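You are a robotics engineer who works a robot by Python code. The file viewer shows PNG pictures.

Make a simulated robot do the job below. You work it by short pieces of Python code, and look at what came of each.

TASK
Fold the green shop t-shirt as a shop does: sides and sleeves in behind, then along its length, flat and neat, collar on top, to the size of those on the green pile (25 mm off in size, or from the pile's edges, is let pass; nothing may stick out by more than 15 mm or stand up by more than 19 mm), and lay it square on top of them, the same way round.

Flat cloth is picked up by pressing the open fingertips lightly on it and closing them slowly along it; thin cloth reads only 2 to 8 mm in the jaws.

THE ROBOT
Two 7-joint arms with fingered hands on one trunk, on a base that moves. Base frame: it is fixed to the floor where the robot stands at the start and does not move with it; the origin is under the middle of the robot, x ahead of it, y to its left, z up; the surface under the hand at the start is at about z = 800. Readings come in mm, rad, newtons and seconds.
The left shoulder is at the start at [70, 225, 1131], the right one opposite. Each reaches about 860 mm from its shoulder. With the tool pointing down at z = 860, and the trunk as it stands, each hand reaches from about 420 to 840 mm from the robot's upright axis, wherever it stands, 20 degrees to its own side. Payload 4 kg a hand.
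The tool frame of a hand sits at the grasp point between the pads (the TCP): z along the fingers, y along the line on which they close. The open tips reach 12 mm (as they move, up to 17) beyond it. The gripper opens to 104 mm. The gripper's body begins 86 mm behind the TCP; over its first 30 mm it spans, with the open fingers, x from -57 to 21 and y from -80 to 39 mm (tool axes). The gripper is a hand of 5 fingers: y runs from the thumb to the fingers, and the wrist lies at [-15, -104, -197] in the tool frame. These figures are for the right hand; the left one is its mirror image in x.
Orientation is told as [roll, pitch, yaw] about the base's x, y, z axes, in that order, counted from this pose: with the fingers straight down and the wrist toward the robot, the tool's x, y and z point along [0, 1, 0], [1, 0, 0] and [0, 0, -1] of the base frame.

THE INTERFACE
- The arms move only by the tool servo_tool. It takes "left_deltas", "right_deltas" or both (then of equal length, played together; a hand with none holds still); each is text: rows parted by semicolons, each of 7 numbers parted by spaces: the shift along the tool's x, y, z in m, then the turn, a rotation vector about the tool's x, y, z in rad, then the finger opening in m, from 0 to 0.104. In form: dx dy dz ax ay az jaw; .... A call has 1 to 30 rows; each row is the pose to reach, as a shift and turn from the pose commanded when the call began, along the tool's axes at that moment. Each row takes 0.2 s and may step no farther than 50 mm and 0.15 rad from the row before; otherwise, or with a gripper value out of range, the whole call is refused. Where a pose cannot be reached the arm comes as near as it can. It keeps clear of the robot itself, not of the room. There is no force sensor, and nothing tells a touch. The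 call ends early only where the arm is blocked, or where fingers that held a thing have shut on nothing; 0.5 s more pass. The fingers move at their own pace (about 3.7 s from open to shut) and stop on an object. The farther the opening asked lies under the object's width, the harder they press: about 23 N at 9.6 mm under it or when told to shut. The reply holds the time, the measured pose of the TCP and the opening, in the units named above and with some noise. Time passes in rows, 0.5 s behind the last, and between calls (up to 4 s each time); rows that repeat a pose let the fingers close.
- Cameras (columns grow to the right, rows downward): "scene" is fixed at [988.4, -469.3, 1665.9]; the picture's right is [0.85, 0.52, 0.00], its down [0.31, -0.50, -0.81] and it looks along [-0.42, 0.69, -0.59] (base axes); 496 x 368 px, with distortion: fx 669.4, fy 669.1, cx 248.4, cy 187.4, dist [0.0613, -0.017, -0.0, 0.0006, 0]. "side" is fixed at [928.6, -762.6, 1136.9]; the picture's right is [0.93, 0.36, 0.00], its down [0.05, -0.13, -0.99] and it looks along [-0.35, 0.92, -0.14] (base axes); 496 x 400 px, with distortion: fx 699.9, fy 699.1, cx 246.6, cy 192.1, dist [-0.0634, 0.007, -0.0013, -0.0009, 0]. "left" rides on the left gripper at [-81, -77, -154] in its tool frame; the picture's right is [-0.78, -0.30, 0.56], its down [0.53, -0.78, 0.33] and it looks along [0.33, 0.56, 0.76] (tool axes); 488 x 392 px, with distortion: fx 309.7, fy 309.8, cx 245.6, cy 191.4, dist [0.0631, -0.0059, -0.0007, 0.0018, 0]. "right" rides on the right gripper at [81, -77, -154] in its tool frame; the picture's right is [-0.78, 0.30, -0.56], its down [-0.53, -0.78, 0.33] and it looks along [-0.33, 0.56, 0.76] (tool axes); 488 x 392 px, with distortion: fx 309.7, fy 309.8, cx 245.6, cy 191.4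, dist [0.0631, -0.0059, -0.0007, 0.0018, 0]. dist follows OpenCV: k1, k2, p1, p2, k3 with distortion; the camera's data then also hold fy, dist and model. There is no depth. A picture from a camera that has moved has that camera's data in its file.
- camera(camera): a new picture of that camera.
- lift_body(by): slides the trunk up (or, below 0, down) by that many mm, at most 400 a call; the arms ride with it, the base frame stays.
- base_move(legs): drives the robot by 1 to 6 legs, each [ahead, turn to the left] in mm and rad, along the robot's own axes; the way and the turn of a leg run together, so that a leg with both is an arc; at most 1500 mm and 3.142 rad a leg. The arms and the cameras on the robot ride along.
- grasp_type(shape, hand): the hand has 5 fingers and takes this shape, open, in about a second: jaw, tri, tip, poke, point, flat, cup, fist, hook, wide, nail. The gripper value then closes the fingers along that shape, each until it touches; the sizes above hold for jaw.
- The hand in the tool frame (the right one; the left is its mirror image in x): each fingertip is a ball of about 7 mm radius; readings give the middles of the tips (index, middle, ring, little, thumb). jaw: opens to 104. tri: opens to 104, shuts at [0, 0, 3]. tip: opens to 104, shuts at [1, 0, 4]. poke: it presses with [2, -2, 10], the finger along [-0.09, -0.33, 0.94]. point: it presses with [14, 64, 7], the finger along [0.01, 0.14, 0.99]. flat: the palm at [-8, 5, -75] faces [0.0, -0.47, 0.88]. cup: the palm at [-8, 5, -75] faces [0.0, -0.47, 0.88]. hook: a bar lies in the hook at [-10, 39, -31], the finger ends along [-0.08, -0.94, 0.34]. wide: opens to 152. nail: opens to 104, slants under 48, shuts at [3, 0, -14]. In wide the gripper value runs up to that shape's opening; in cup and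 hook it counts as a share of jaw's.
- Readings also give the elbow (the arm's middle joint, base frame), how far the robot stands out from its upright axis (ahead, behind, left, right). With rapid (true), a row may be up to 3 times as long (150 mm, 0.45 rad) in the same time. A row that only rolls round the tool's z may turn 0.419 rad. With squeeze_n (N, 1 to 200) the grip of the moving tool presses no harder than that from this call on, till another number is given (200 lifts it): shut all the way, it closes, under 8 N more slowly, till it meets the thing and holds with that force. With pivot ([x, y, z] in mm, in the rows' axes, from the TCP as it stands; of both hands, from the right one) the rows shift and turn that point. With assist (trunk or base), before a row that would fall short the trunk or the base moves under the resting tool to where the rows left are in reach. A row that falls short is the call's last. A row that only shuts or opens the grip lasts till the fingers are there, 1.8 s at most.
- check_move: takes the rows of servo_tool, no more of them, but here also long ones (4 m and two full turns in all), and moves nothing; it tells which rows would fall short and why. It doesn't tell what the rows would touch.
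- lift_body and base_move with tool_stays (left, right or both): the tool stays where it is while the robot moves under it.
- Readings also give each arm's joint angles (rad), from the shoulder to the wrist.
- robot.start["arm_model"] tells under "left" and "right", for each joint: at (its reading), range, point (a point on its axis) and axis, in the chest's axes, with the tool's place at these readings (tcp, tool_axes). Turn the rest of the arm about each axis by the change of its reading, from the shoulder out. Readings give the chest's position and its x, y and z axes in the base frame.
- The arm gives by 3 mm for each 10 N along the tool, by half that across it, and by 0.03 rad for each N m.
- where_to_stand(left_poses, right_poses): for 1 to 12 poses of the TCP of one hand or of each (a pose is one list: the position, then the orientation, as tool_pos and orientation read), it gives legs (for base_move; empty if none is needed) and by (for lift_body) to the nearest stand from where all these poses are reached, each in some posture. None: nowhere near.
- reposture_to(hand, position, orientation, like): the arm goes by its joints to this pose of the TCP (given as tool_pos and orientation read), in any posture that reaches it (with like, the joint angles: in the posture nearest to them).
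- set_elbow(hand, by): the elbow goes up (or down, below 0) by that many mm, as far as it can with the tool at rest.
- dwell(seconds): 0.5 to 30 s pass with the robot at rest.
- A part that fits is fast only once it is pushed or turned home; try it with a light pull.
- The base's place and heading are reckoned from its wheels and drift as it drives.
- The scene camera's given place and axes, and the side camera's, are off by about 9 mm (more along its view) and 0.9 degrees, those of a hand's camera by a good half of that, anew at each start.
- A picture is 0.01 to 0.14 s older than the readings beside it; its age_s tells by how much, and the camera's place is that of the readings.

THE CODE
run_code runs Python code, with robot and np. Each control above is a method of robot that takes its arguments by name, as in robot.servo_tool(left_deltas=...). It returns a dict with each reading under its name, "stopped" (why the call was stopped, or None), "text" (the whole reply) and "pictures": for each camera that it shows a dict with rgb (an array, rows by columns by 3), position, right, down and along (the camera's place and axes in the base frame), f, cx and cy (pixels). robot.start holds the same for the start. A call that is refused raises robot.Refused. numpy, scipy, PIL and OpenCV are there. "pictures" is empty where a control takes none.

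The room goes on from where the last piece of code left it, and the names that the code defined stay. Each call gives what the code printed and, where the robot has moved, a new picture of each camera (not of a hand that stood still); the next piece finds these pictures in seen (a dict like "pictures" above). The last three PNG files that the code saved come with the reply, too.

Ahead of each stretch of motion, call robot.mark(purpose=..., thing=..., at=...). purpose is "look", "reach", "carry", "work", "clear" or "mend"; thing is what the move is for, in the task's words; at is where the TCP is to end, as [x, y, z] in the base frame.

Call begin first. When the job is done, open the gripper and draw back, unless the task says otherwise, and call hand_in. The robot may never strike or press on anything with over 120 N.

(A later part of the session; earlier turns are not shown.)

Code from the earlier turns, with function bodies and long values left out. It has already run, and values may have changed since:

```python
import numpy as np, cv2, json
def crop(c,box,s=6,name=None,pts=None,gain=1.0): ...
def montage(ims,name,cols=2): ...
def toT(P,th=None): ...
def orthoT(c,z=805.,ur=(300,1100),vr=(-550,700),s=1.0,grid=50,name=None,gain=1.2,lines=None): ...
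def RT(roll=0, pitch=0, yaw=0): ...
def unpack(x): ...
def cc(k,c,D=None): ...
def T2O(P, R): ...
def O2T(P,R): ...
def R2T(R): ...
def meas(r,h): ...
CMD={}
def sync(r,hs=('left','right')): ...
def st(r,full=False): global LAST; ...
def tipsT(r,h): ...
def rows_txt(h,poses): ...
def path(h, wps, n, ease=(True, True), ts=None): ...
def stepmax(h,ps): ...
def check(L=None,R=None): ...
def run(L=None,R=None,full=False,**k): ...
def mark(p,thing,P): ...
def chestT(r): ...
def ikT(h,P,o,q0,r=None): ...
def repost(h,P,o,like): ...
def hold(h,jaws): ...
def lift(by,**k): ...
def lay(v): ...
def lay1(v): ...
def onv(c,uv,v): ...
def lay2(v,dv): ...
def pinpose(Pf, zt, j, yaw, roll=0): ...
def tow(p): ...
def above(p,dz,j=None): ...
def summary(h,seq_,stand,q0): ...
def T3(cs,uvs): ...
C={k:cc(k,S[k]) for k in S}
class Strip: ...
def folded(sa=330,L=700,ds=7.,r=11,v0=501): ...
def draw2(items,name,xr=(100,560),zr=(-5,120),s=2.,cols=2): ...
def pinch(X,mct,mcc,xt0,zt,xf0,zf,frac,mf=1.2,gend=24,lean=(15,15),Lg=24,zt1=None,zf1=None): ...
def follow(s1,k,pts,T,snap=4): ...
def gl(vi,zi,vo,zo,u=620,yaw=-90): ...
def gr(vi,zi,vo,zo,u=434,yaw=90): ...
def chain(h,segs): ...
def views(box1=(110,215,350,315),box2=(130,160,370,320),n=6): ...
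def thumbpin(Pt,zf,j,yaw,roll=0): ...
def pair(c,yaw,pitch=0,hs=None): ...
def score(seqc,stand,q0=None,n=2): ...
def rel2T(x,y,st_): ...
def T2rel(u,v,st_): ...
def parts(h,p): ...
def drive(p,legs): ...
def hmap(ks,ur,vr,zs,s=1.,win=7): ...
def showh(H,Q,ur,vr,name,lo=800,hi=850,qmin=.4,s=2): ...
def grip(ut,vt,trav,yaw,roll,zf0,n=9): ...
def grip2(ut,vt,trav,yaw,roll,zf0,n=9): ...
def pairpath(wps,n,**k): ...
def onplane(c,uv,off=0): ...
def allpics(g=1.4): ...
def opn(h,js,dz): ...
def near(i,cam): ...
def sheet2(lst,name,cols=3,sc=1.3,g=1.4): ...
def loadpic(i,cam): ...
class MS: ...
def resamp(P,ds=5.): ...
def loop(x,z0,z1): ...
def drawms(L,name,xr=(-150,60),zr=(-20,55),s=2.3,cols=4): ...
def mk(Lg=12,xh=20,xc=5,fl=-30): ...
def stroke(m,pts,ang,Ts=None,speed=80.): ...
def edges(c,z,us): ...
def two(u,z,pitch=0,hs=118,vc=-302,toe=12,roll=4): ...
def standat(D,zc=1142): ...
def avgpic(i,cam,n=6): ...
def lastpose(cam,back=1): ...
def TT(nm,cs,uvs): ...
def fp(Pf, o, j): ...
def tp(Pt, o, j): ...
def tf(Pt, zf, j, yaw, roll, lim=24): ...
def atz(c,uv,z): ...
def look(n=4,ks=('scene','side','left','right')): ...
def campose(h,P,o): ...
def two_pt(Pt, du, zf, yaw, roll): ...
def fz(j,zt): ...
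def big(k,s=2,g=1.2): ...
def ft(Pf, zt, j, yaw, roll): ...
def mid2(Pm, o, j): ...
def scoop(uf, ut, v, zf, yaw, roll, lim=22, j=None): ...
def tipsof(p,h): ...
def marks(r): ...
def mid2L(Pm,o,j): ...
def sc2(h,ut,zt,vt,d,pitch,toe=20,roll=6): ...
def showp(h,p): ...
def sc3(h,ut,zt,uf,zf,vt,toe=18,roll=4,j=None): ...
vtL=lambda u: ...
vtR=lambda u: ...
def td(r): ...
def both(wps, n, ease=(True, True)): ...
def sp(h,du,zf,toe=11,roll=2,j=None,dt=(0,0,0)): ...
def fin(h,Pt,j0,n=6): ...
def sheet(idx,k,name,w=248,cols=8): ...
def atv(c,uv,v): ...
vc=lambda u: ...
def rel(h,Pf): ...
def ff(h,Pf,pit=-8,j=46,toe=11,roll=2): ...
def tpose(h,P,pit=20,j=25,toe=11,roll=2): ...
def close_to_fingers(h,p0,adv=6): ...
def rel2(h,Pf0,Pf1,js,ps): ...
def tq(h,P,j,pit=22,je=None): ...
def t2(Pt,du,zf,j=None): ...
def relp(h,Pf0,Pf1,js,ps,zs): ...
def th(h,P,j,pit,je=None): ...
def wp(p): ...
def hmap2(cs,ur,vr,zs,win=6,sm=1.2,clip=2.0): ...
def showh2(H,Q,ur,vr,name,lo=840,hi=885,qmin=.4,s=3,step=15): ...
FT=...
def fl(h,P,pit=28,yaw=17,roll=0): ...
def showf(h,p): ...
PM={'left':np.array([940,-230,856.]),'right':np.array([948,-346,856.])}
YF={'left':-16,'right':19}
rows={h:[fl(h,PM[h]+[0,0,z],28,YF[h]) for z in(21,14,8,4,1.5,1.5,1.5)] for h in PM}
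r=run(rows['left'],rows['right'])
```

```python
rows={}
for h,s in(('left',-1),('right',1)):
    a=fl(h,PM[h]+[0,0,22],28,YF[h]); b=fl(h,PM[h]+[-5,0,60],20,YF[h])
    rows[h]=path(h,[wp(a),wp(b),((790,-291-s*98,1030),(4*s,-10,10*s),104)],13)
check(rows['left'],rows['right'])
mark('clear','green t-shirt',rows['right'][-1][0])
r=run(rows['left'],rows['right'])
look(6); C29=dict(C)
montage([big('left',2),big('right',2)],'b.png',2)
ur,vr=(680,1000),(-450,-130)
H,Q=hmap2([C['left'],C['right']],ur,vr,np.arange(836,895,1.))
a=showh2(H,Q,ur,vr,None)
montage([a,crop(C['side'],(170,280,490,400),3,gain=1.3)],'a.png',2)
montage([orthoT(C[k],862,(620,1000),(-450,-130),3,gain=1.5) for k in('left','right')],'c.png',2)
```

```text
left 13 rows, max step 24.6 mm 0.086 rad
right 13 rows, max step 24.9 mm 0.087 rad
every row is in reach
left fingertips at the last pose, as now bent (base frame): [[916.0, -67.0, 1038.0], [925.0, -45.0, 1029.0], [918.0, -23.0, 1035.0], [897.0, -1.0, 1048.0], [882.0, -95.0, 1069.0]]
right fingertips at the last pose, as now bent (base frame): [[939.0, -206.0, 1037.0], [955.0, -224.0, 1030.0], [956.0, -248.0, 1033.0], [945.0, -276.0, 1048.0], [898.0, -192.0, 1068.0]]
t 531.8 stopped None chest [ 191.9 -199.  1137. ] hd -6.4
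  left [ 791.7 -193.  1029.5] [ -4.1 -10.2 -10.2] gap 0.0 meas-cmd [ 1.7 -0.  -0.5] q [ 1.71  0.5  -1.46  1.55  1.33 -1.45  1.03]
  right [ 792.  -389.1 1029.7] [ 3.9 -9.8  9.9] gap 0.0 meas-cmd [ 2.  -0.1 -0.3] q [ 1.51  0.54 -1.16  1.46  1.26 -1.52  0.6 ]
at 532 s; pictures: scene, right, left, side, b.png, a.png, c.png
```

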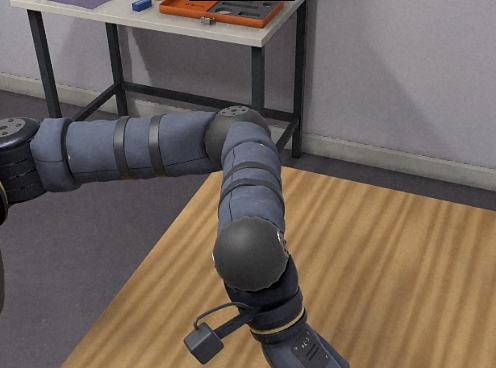

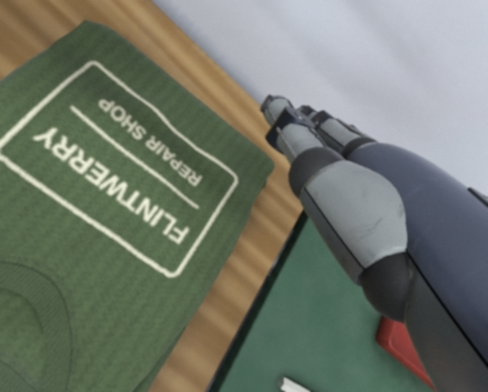

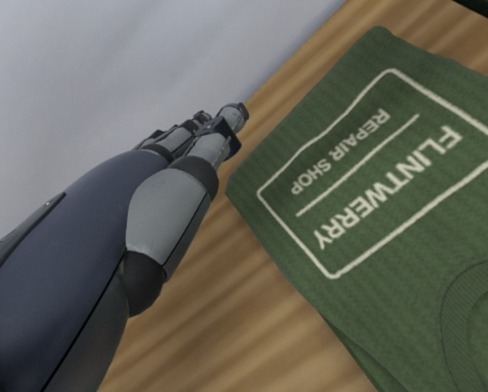

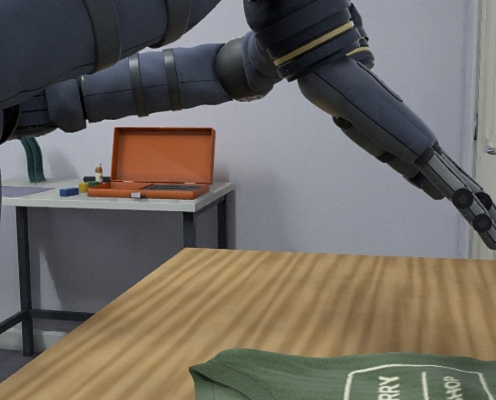

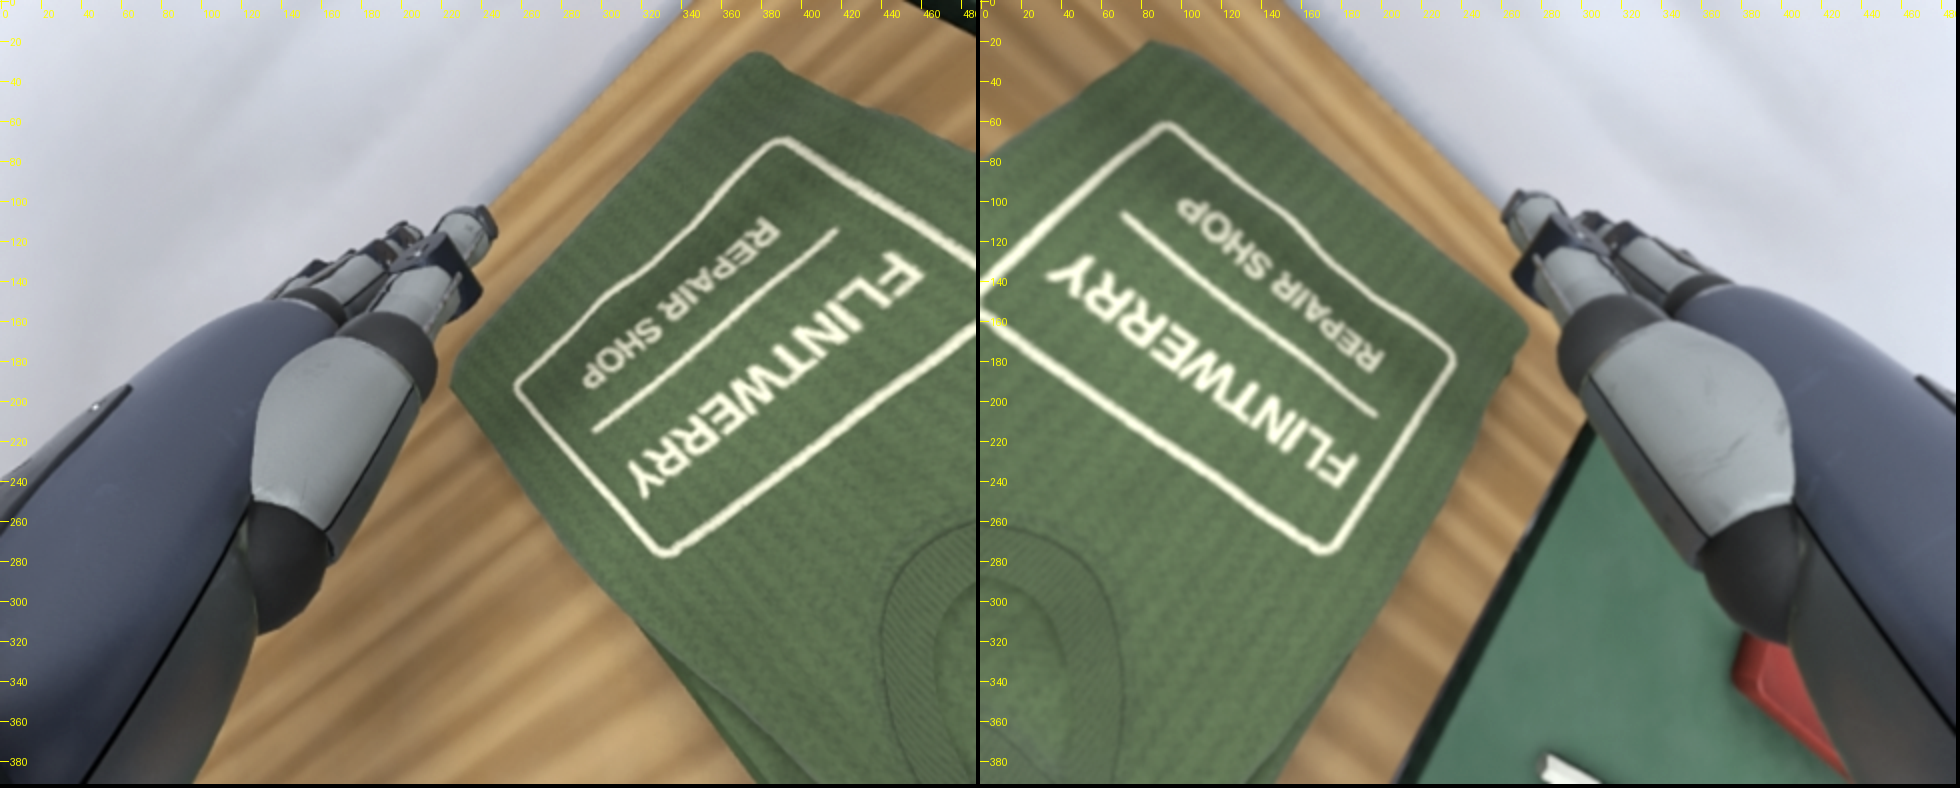

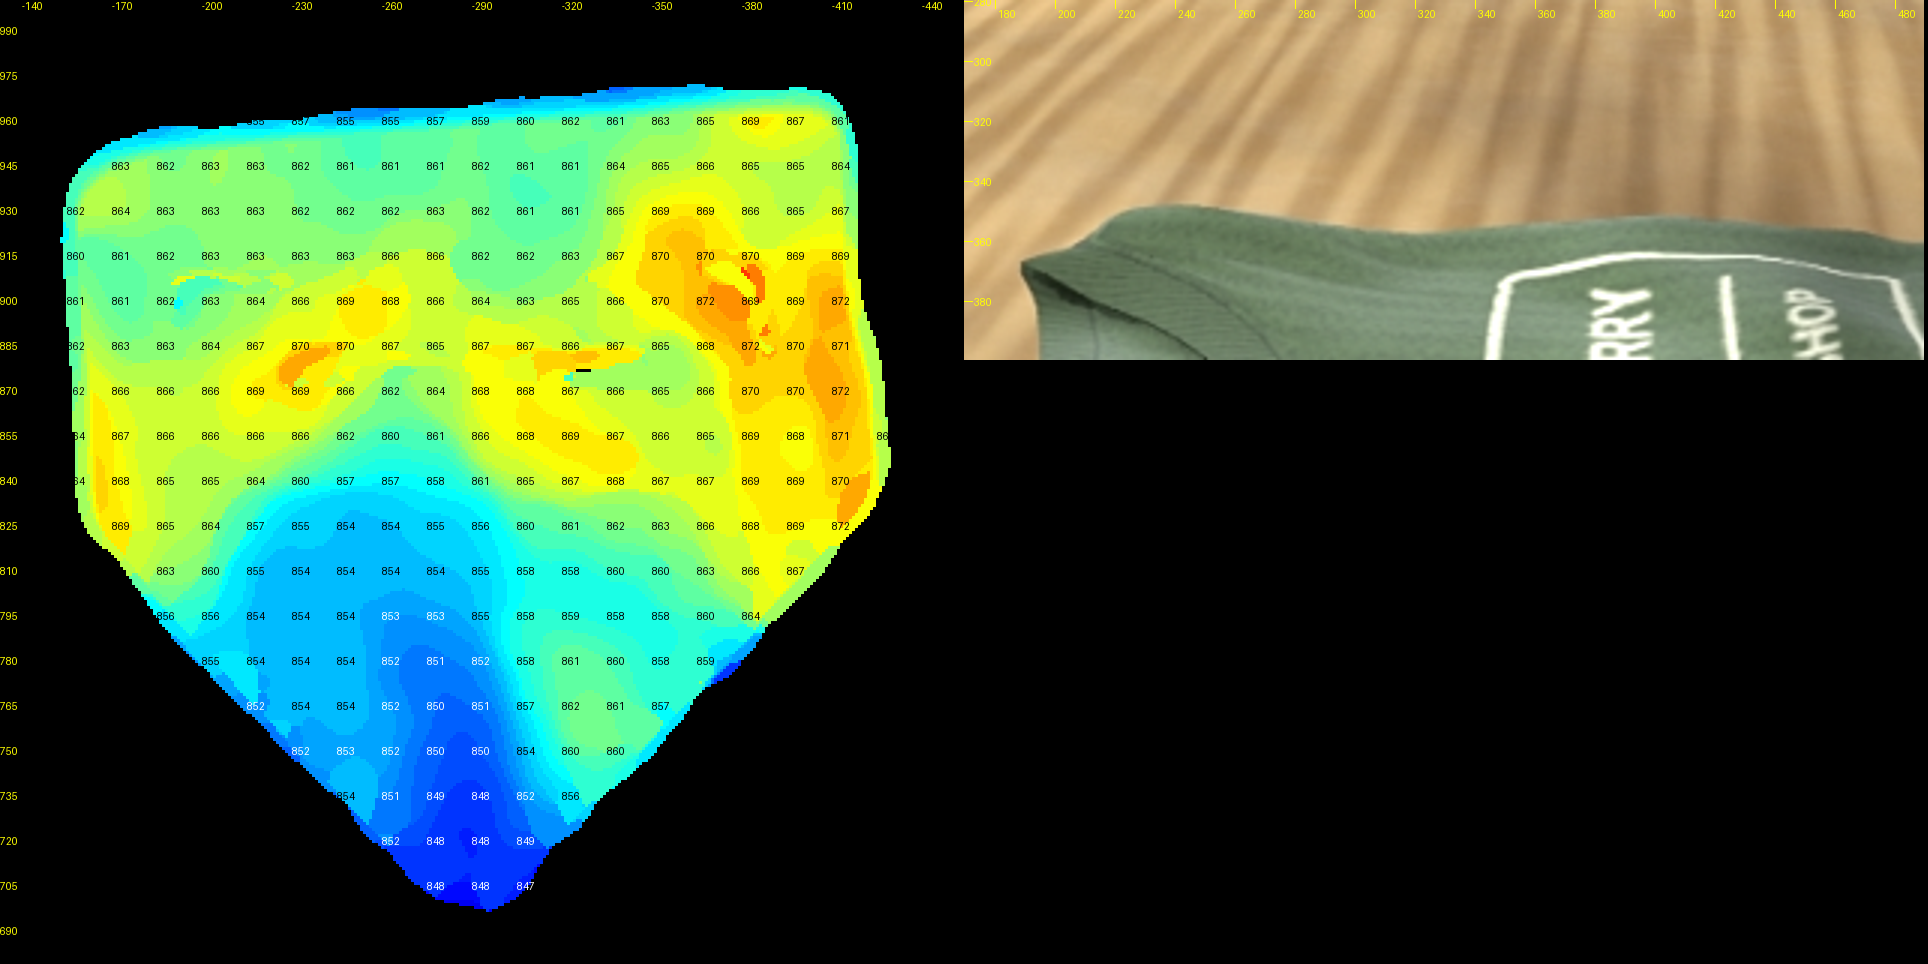

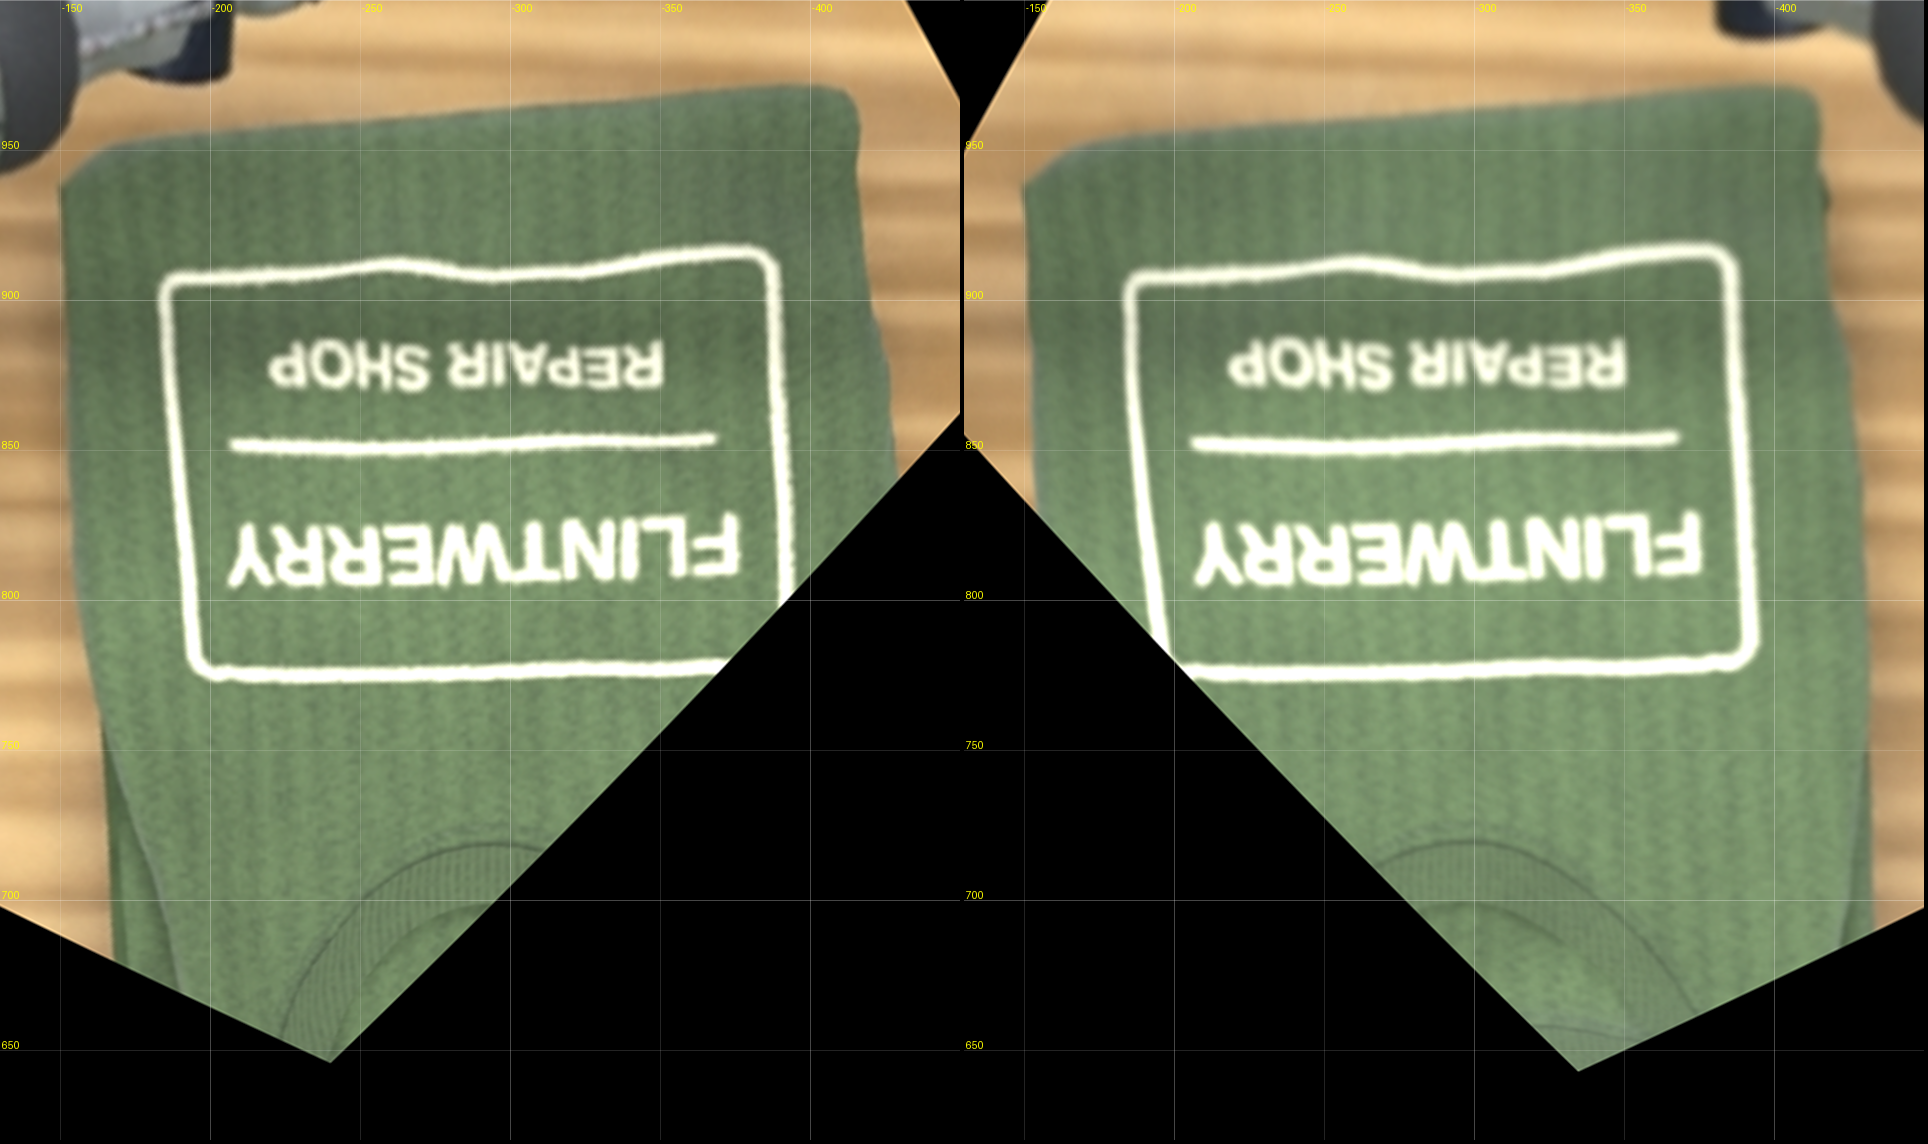

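```python
rows={}
for h,s in(('left',-1),('right',1)):
    rows[h]=path(h,[((630,-299-s*98,1025),(4*s,-10,10*s),104)],7)
check(rows['left'],rows['right'])
mark('reach','green t-shirt collar end',rows['right'][-1][0])
r=run(rows['left'],rows['right'])
look(6); C30=dict(C)
montage([big('left',2),big('right',2)],'b.png',2)
ur,vr=(560,880),(-460,-140)
H,Q=hmap2([C['left'],C['right']],ur,vr,np.arange(826,895,1.))
a=showh2(H,Q,ur,vr,None)
H3,Q3=hmap2([C['left'],C['right'],C29['left'],C29['right']],ur,vr,np.arange(826,895,1.))
montage([a,showh2(H3,Q3,ur,vr,None,qmin=.3)],'a.png',2)
montage([orthoT(C[k],855,(560,940),(-460,-140),3,gain=1.5) for k in('left','right')],'c.png',2)
```

```text
left 7 rows, max step 40.1 mm 0.000 rad
right 7 rows, max step 40.1 mm 0.000 rad
every row is in reach
left fingertips at the last pose, as now bent (base frame): [[761.0, -102.0, 1033.0], [768.0, -80.0, 1024.0], [761.0, -57.0, 1029.0], [741.0, -35.0, 1043.0], [725.0, -129.0, 1064.0]]
right fingertips at the last pose, as now bent (base frame): [[783.0, -241.0, 1032.0], [798.0, -259.0, 1024.0], [798.0, -283.0, 1029.0], [788.0, -311.0, 1043.0], [741.0, -228.0, 1064.0]]
t 533.6 stopped None chest [ 192.  -198.8 1137.4] hd -6.4
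  left [ 631.3 -200.6 1024.7] [ -4.1 -10.1 -10.2] gap 0.0 meas-cmd [ 1.3  0.4 -0.3] q [ 1.76  0.58 -1.44  2.13  1.37 -1.59  1.51]
  right [ 631.8 -397.1 1024. ] [ 3.9 -9.7  9.9] gap 0.0 meas-cmd [ 1.8 -0.1 -1. ] q [ 1.45  0.86 -1.09  2.13  1.35 -1.62  0.94]
at 534 s; pictures: scene, right, left, side, b.png, a.png, c.png
```

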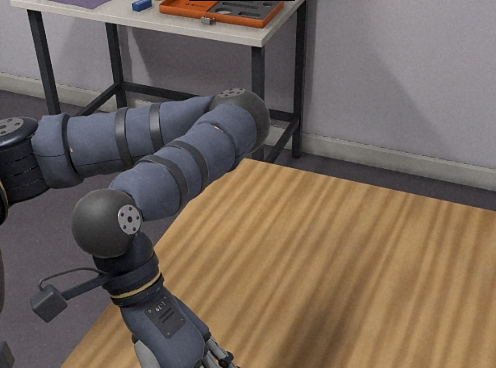

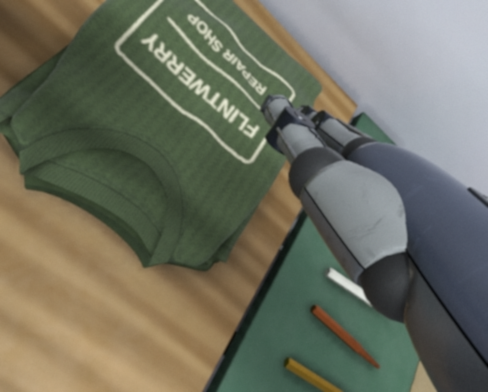

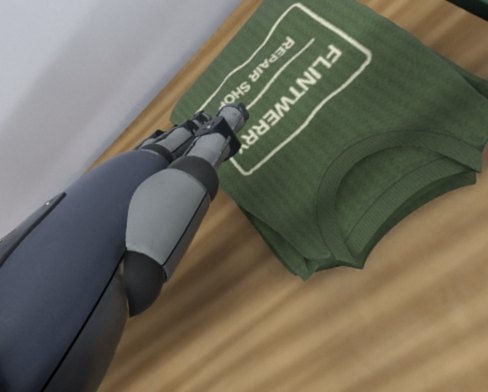

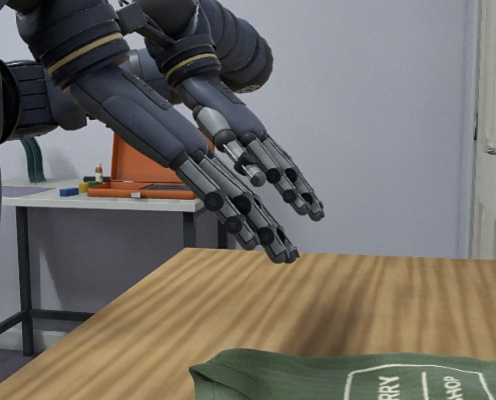

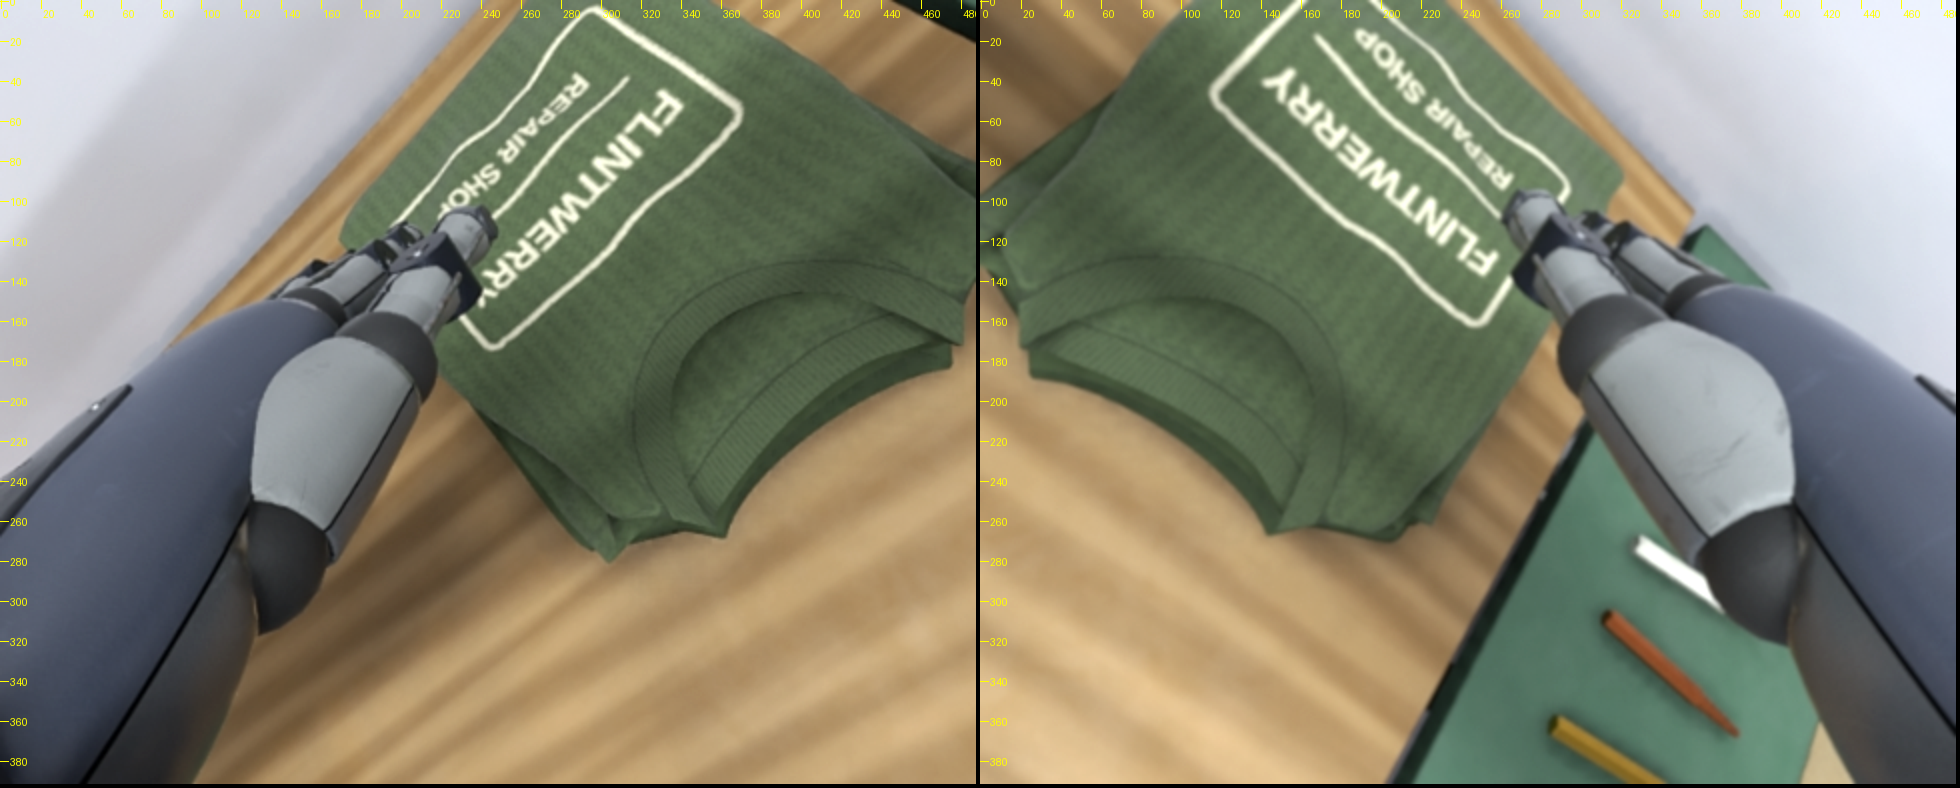

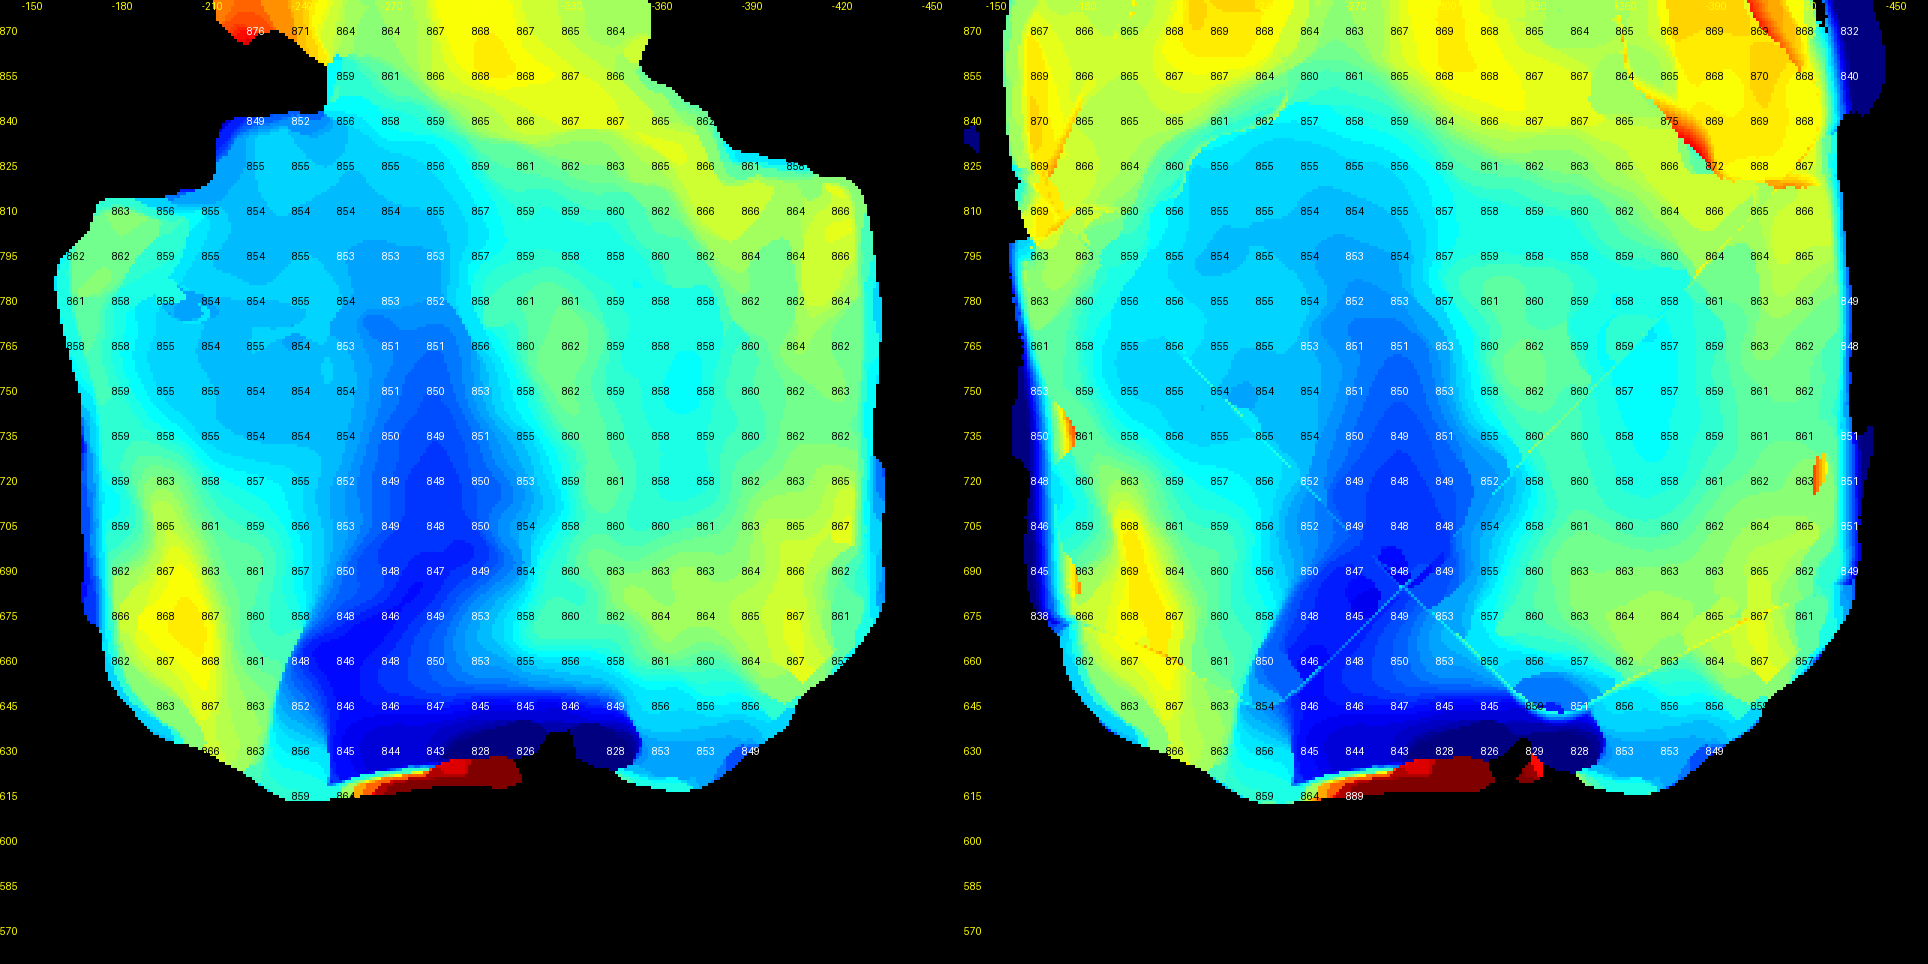

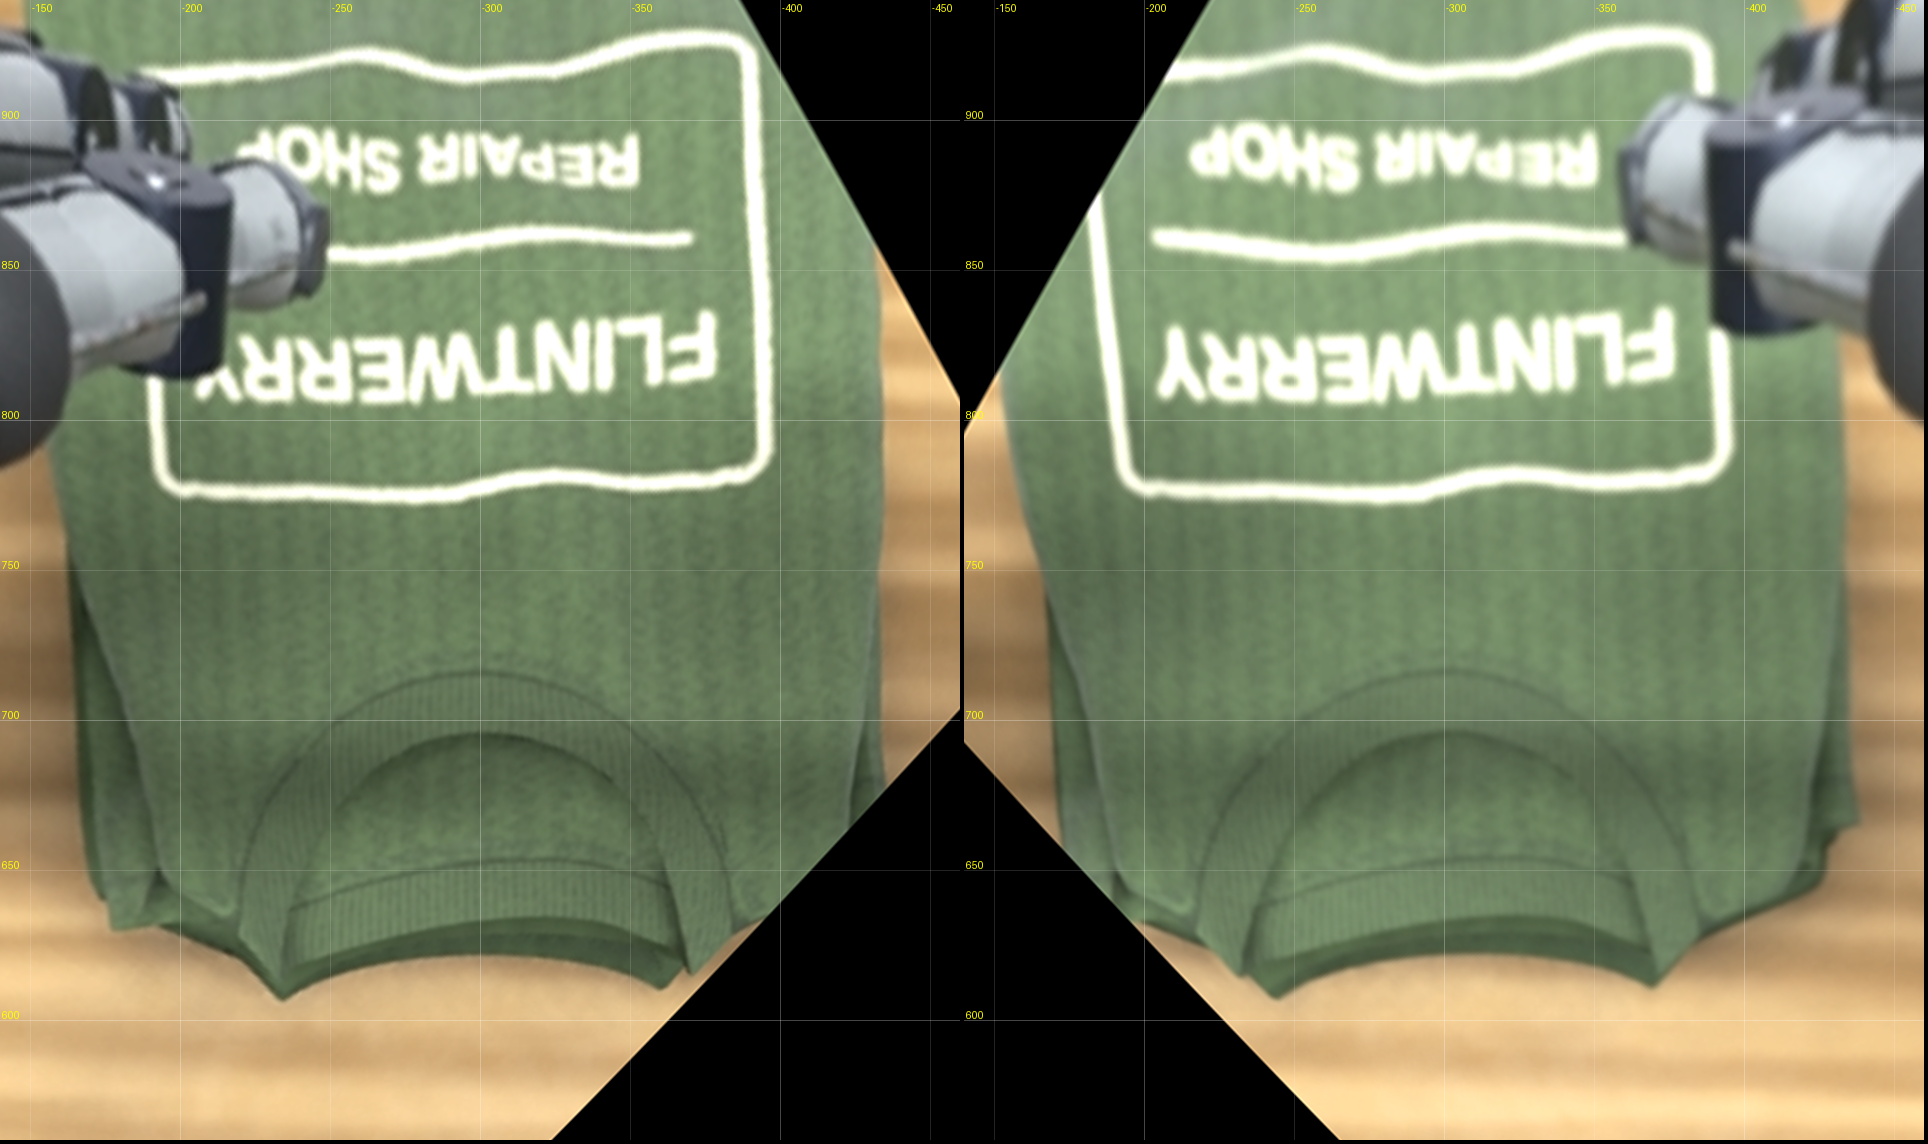

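```python
montage([crop(C['left'],(215,175,385,295),6,gain=2.0),crop(C['right'],(0,30,130,200),6,gain=2.0)],'a.png',2)
montage([crop(C['left'],(390,40,488,200),6,gain=2.0),crop(C['right'],(125,165,290,290),6,gain=2.0)],'b.png',2)
montage([crop(C29['left'],(290,280,420,392),7,gain=2.0),crop(C29['right'],(110,280,240,392),7,gain=2.0)],'c.png',2)
```

```text
at 534 s; pictures: b.png, c.png
```

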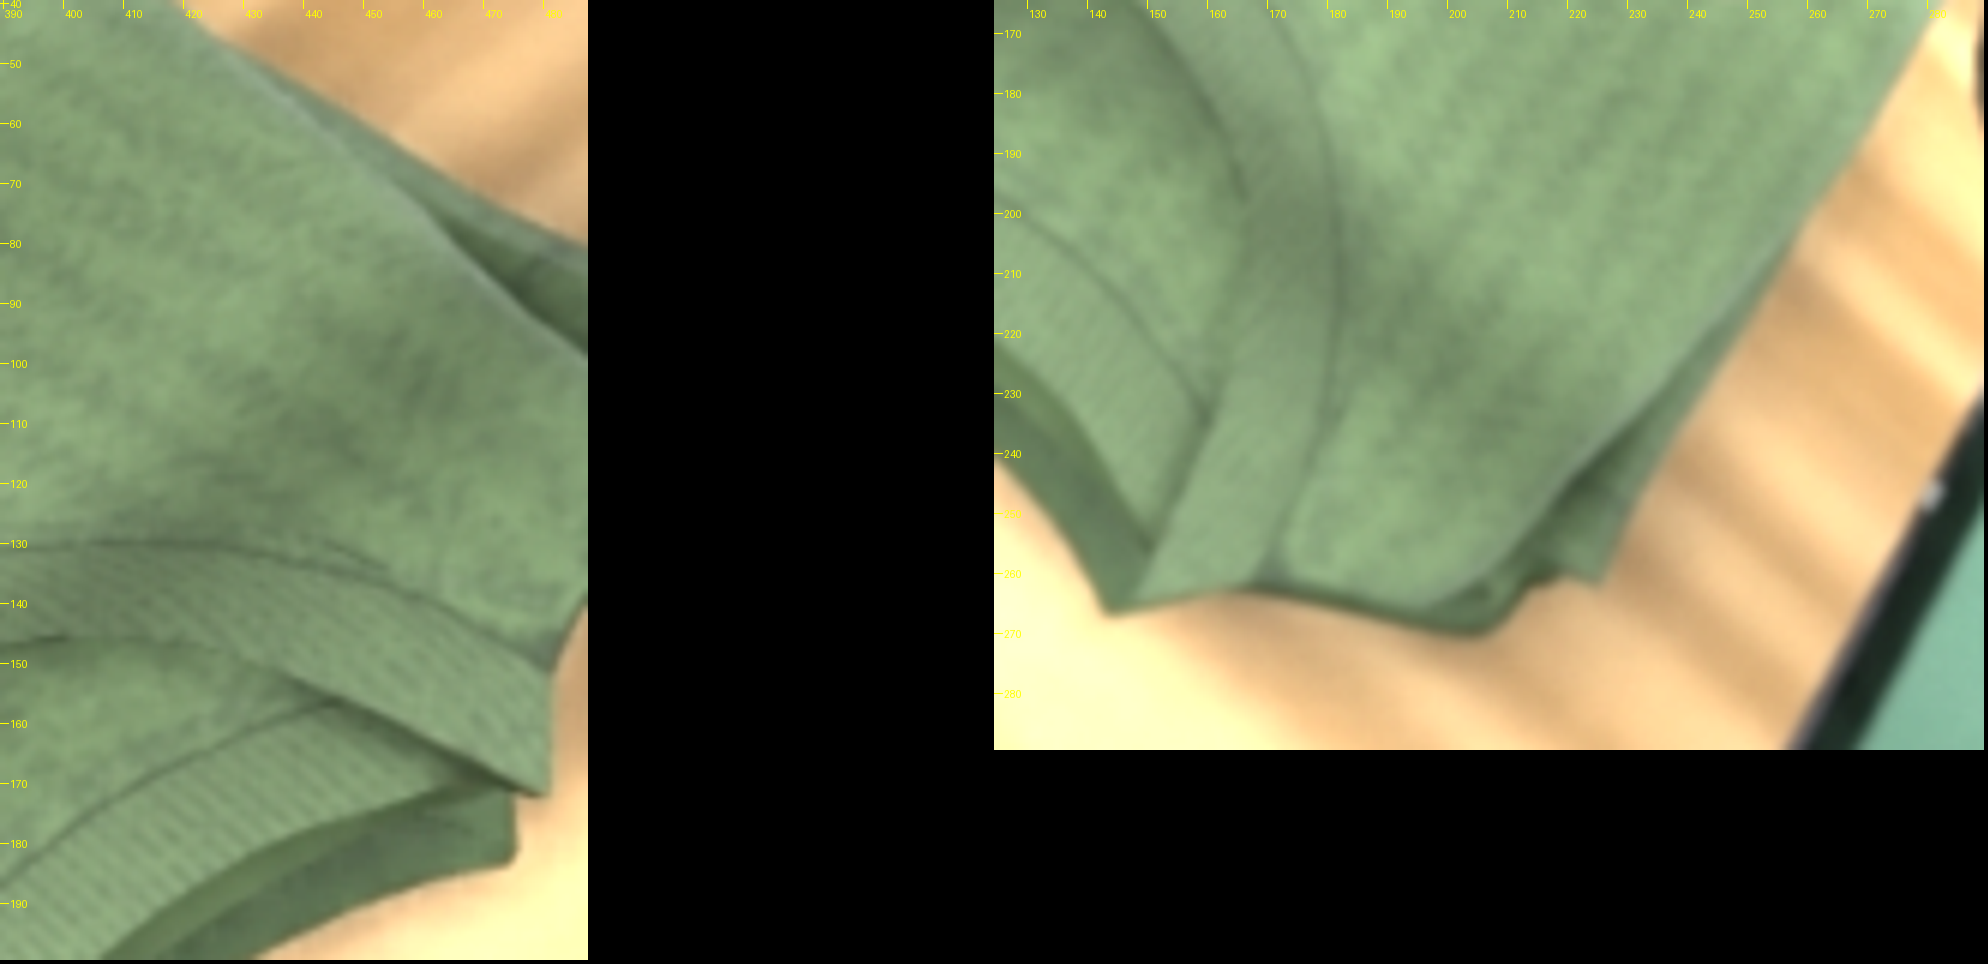

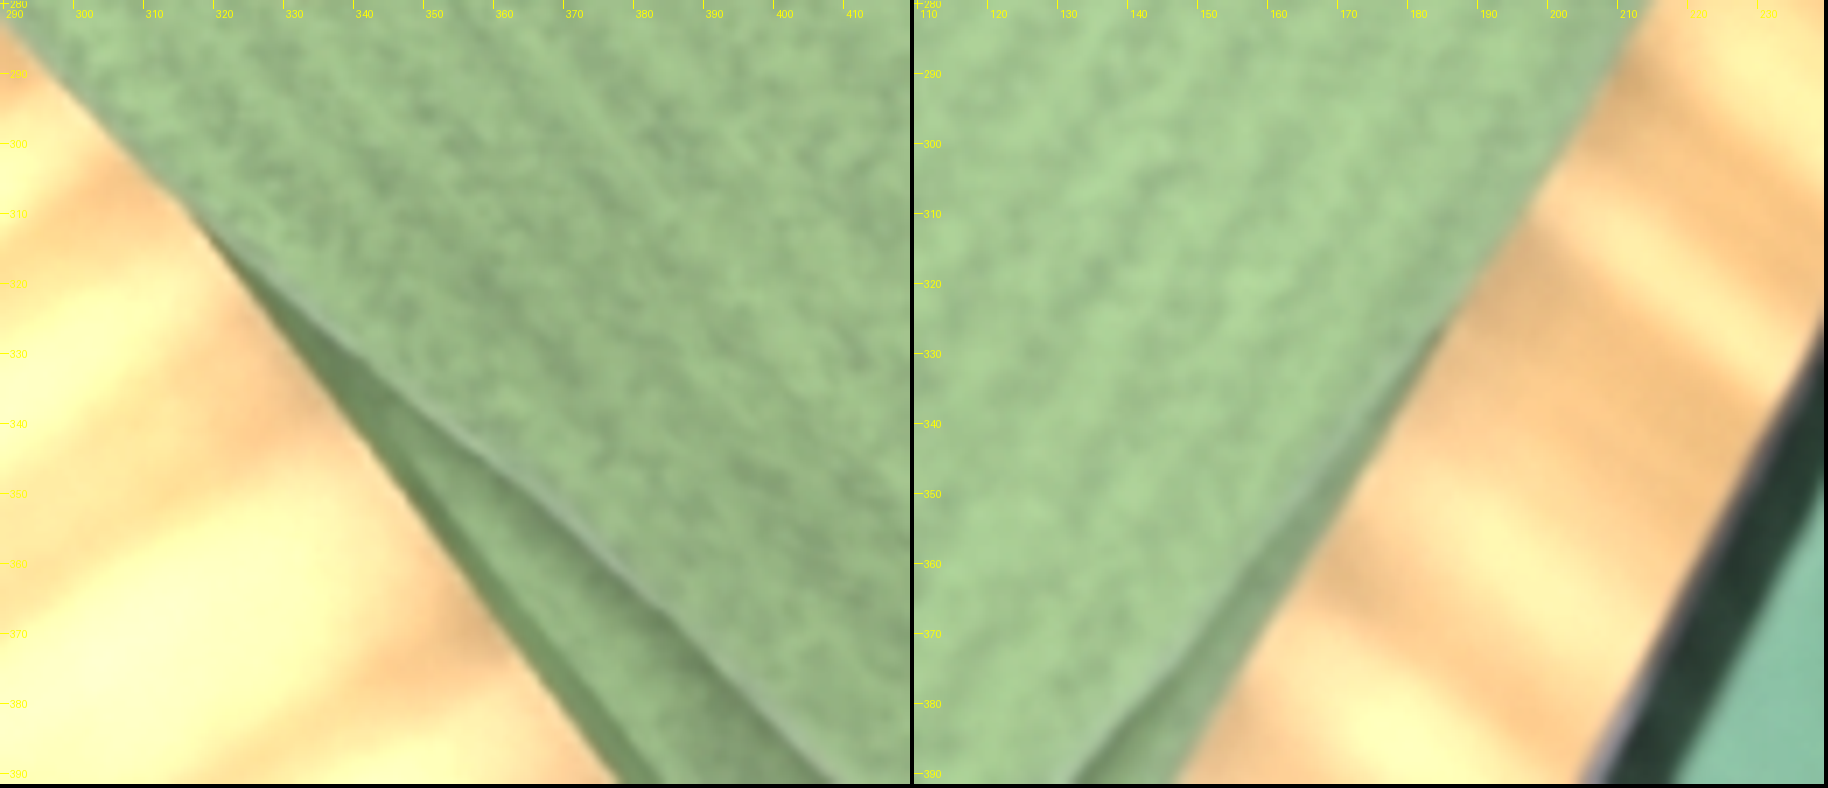

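```python
montage([crop(C['left'],(225,185,375,295),8,gain=2.0),crop(C['right'],(0,60,70,200),8,gain=2.0)],'a.png',1)
montage([orthoT(C['left'],839,(590,770),(-290,-140),5,grid=10,gain=1.9),orthoT(C['right'],839,(590,770),(-470,-320),5,grid=10,gain=1.9)],'b.png',2)
montage([orthoT(C['left'],855,(590,770),(-290,-140),5,grid=10,gain=1.9),orthoT(C['right'],855,(590,770),(-290,-140),5,grid=10,gain=1.9)],'c.png',2)
print(toT(np.array(C['left']['position'])),toT(np.array(C['right']['position'])))
```

```text
[ 577.51  -262.975 1196.465] [ 576.1   -331.707 1186.321]
at 534 s; pictures: b.png, c.png
```

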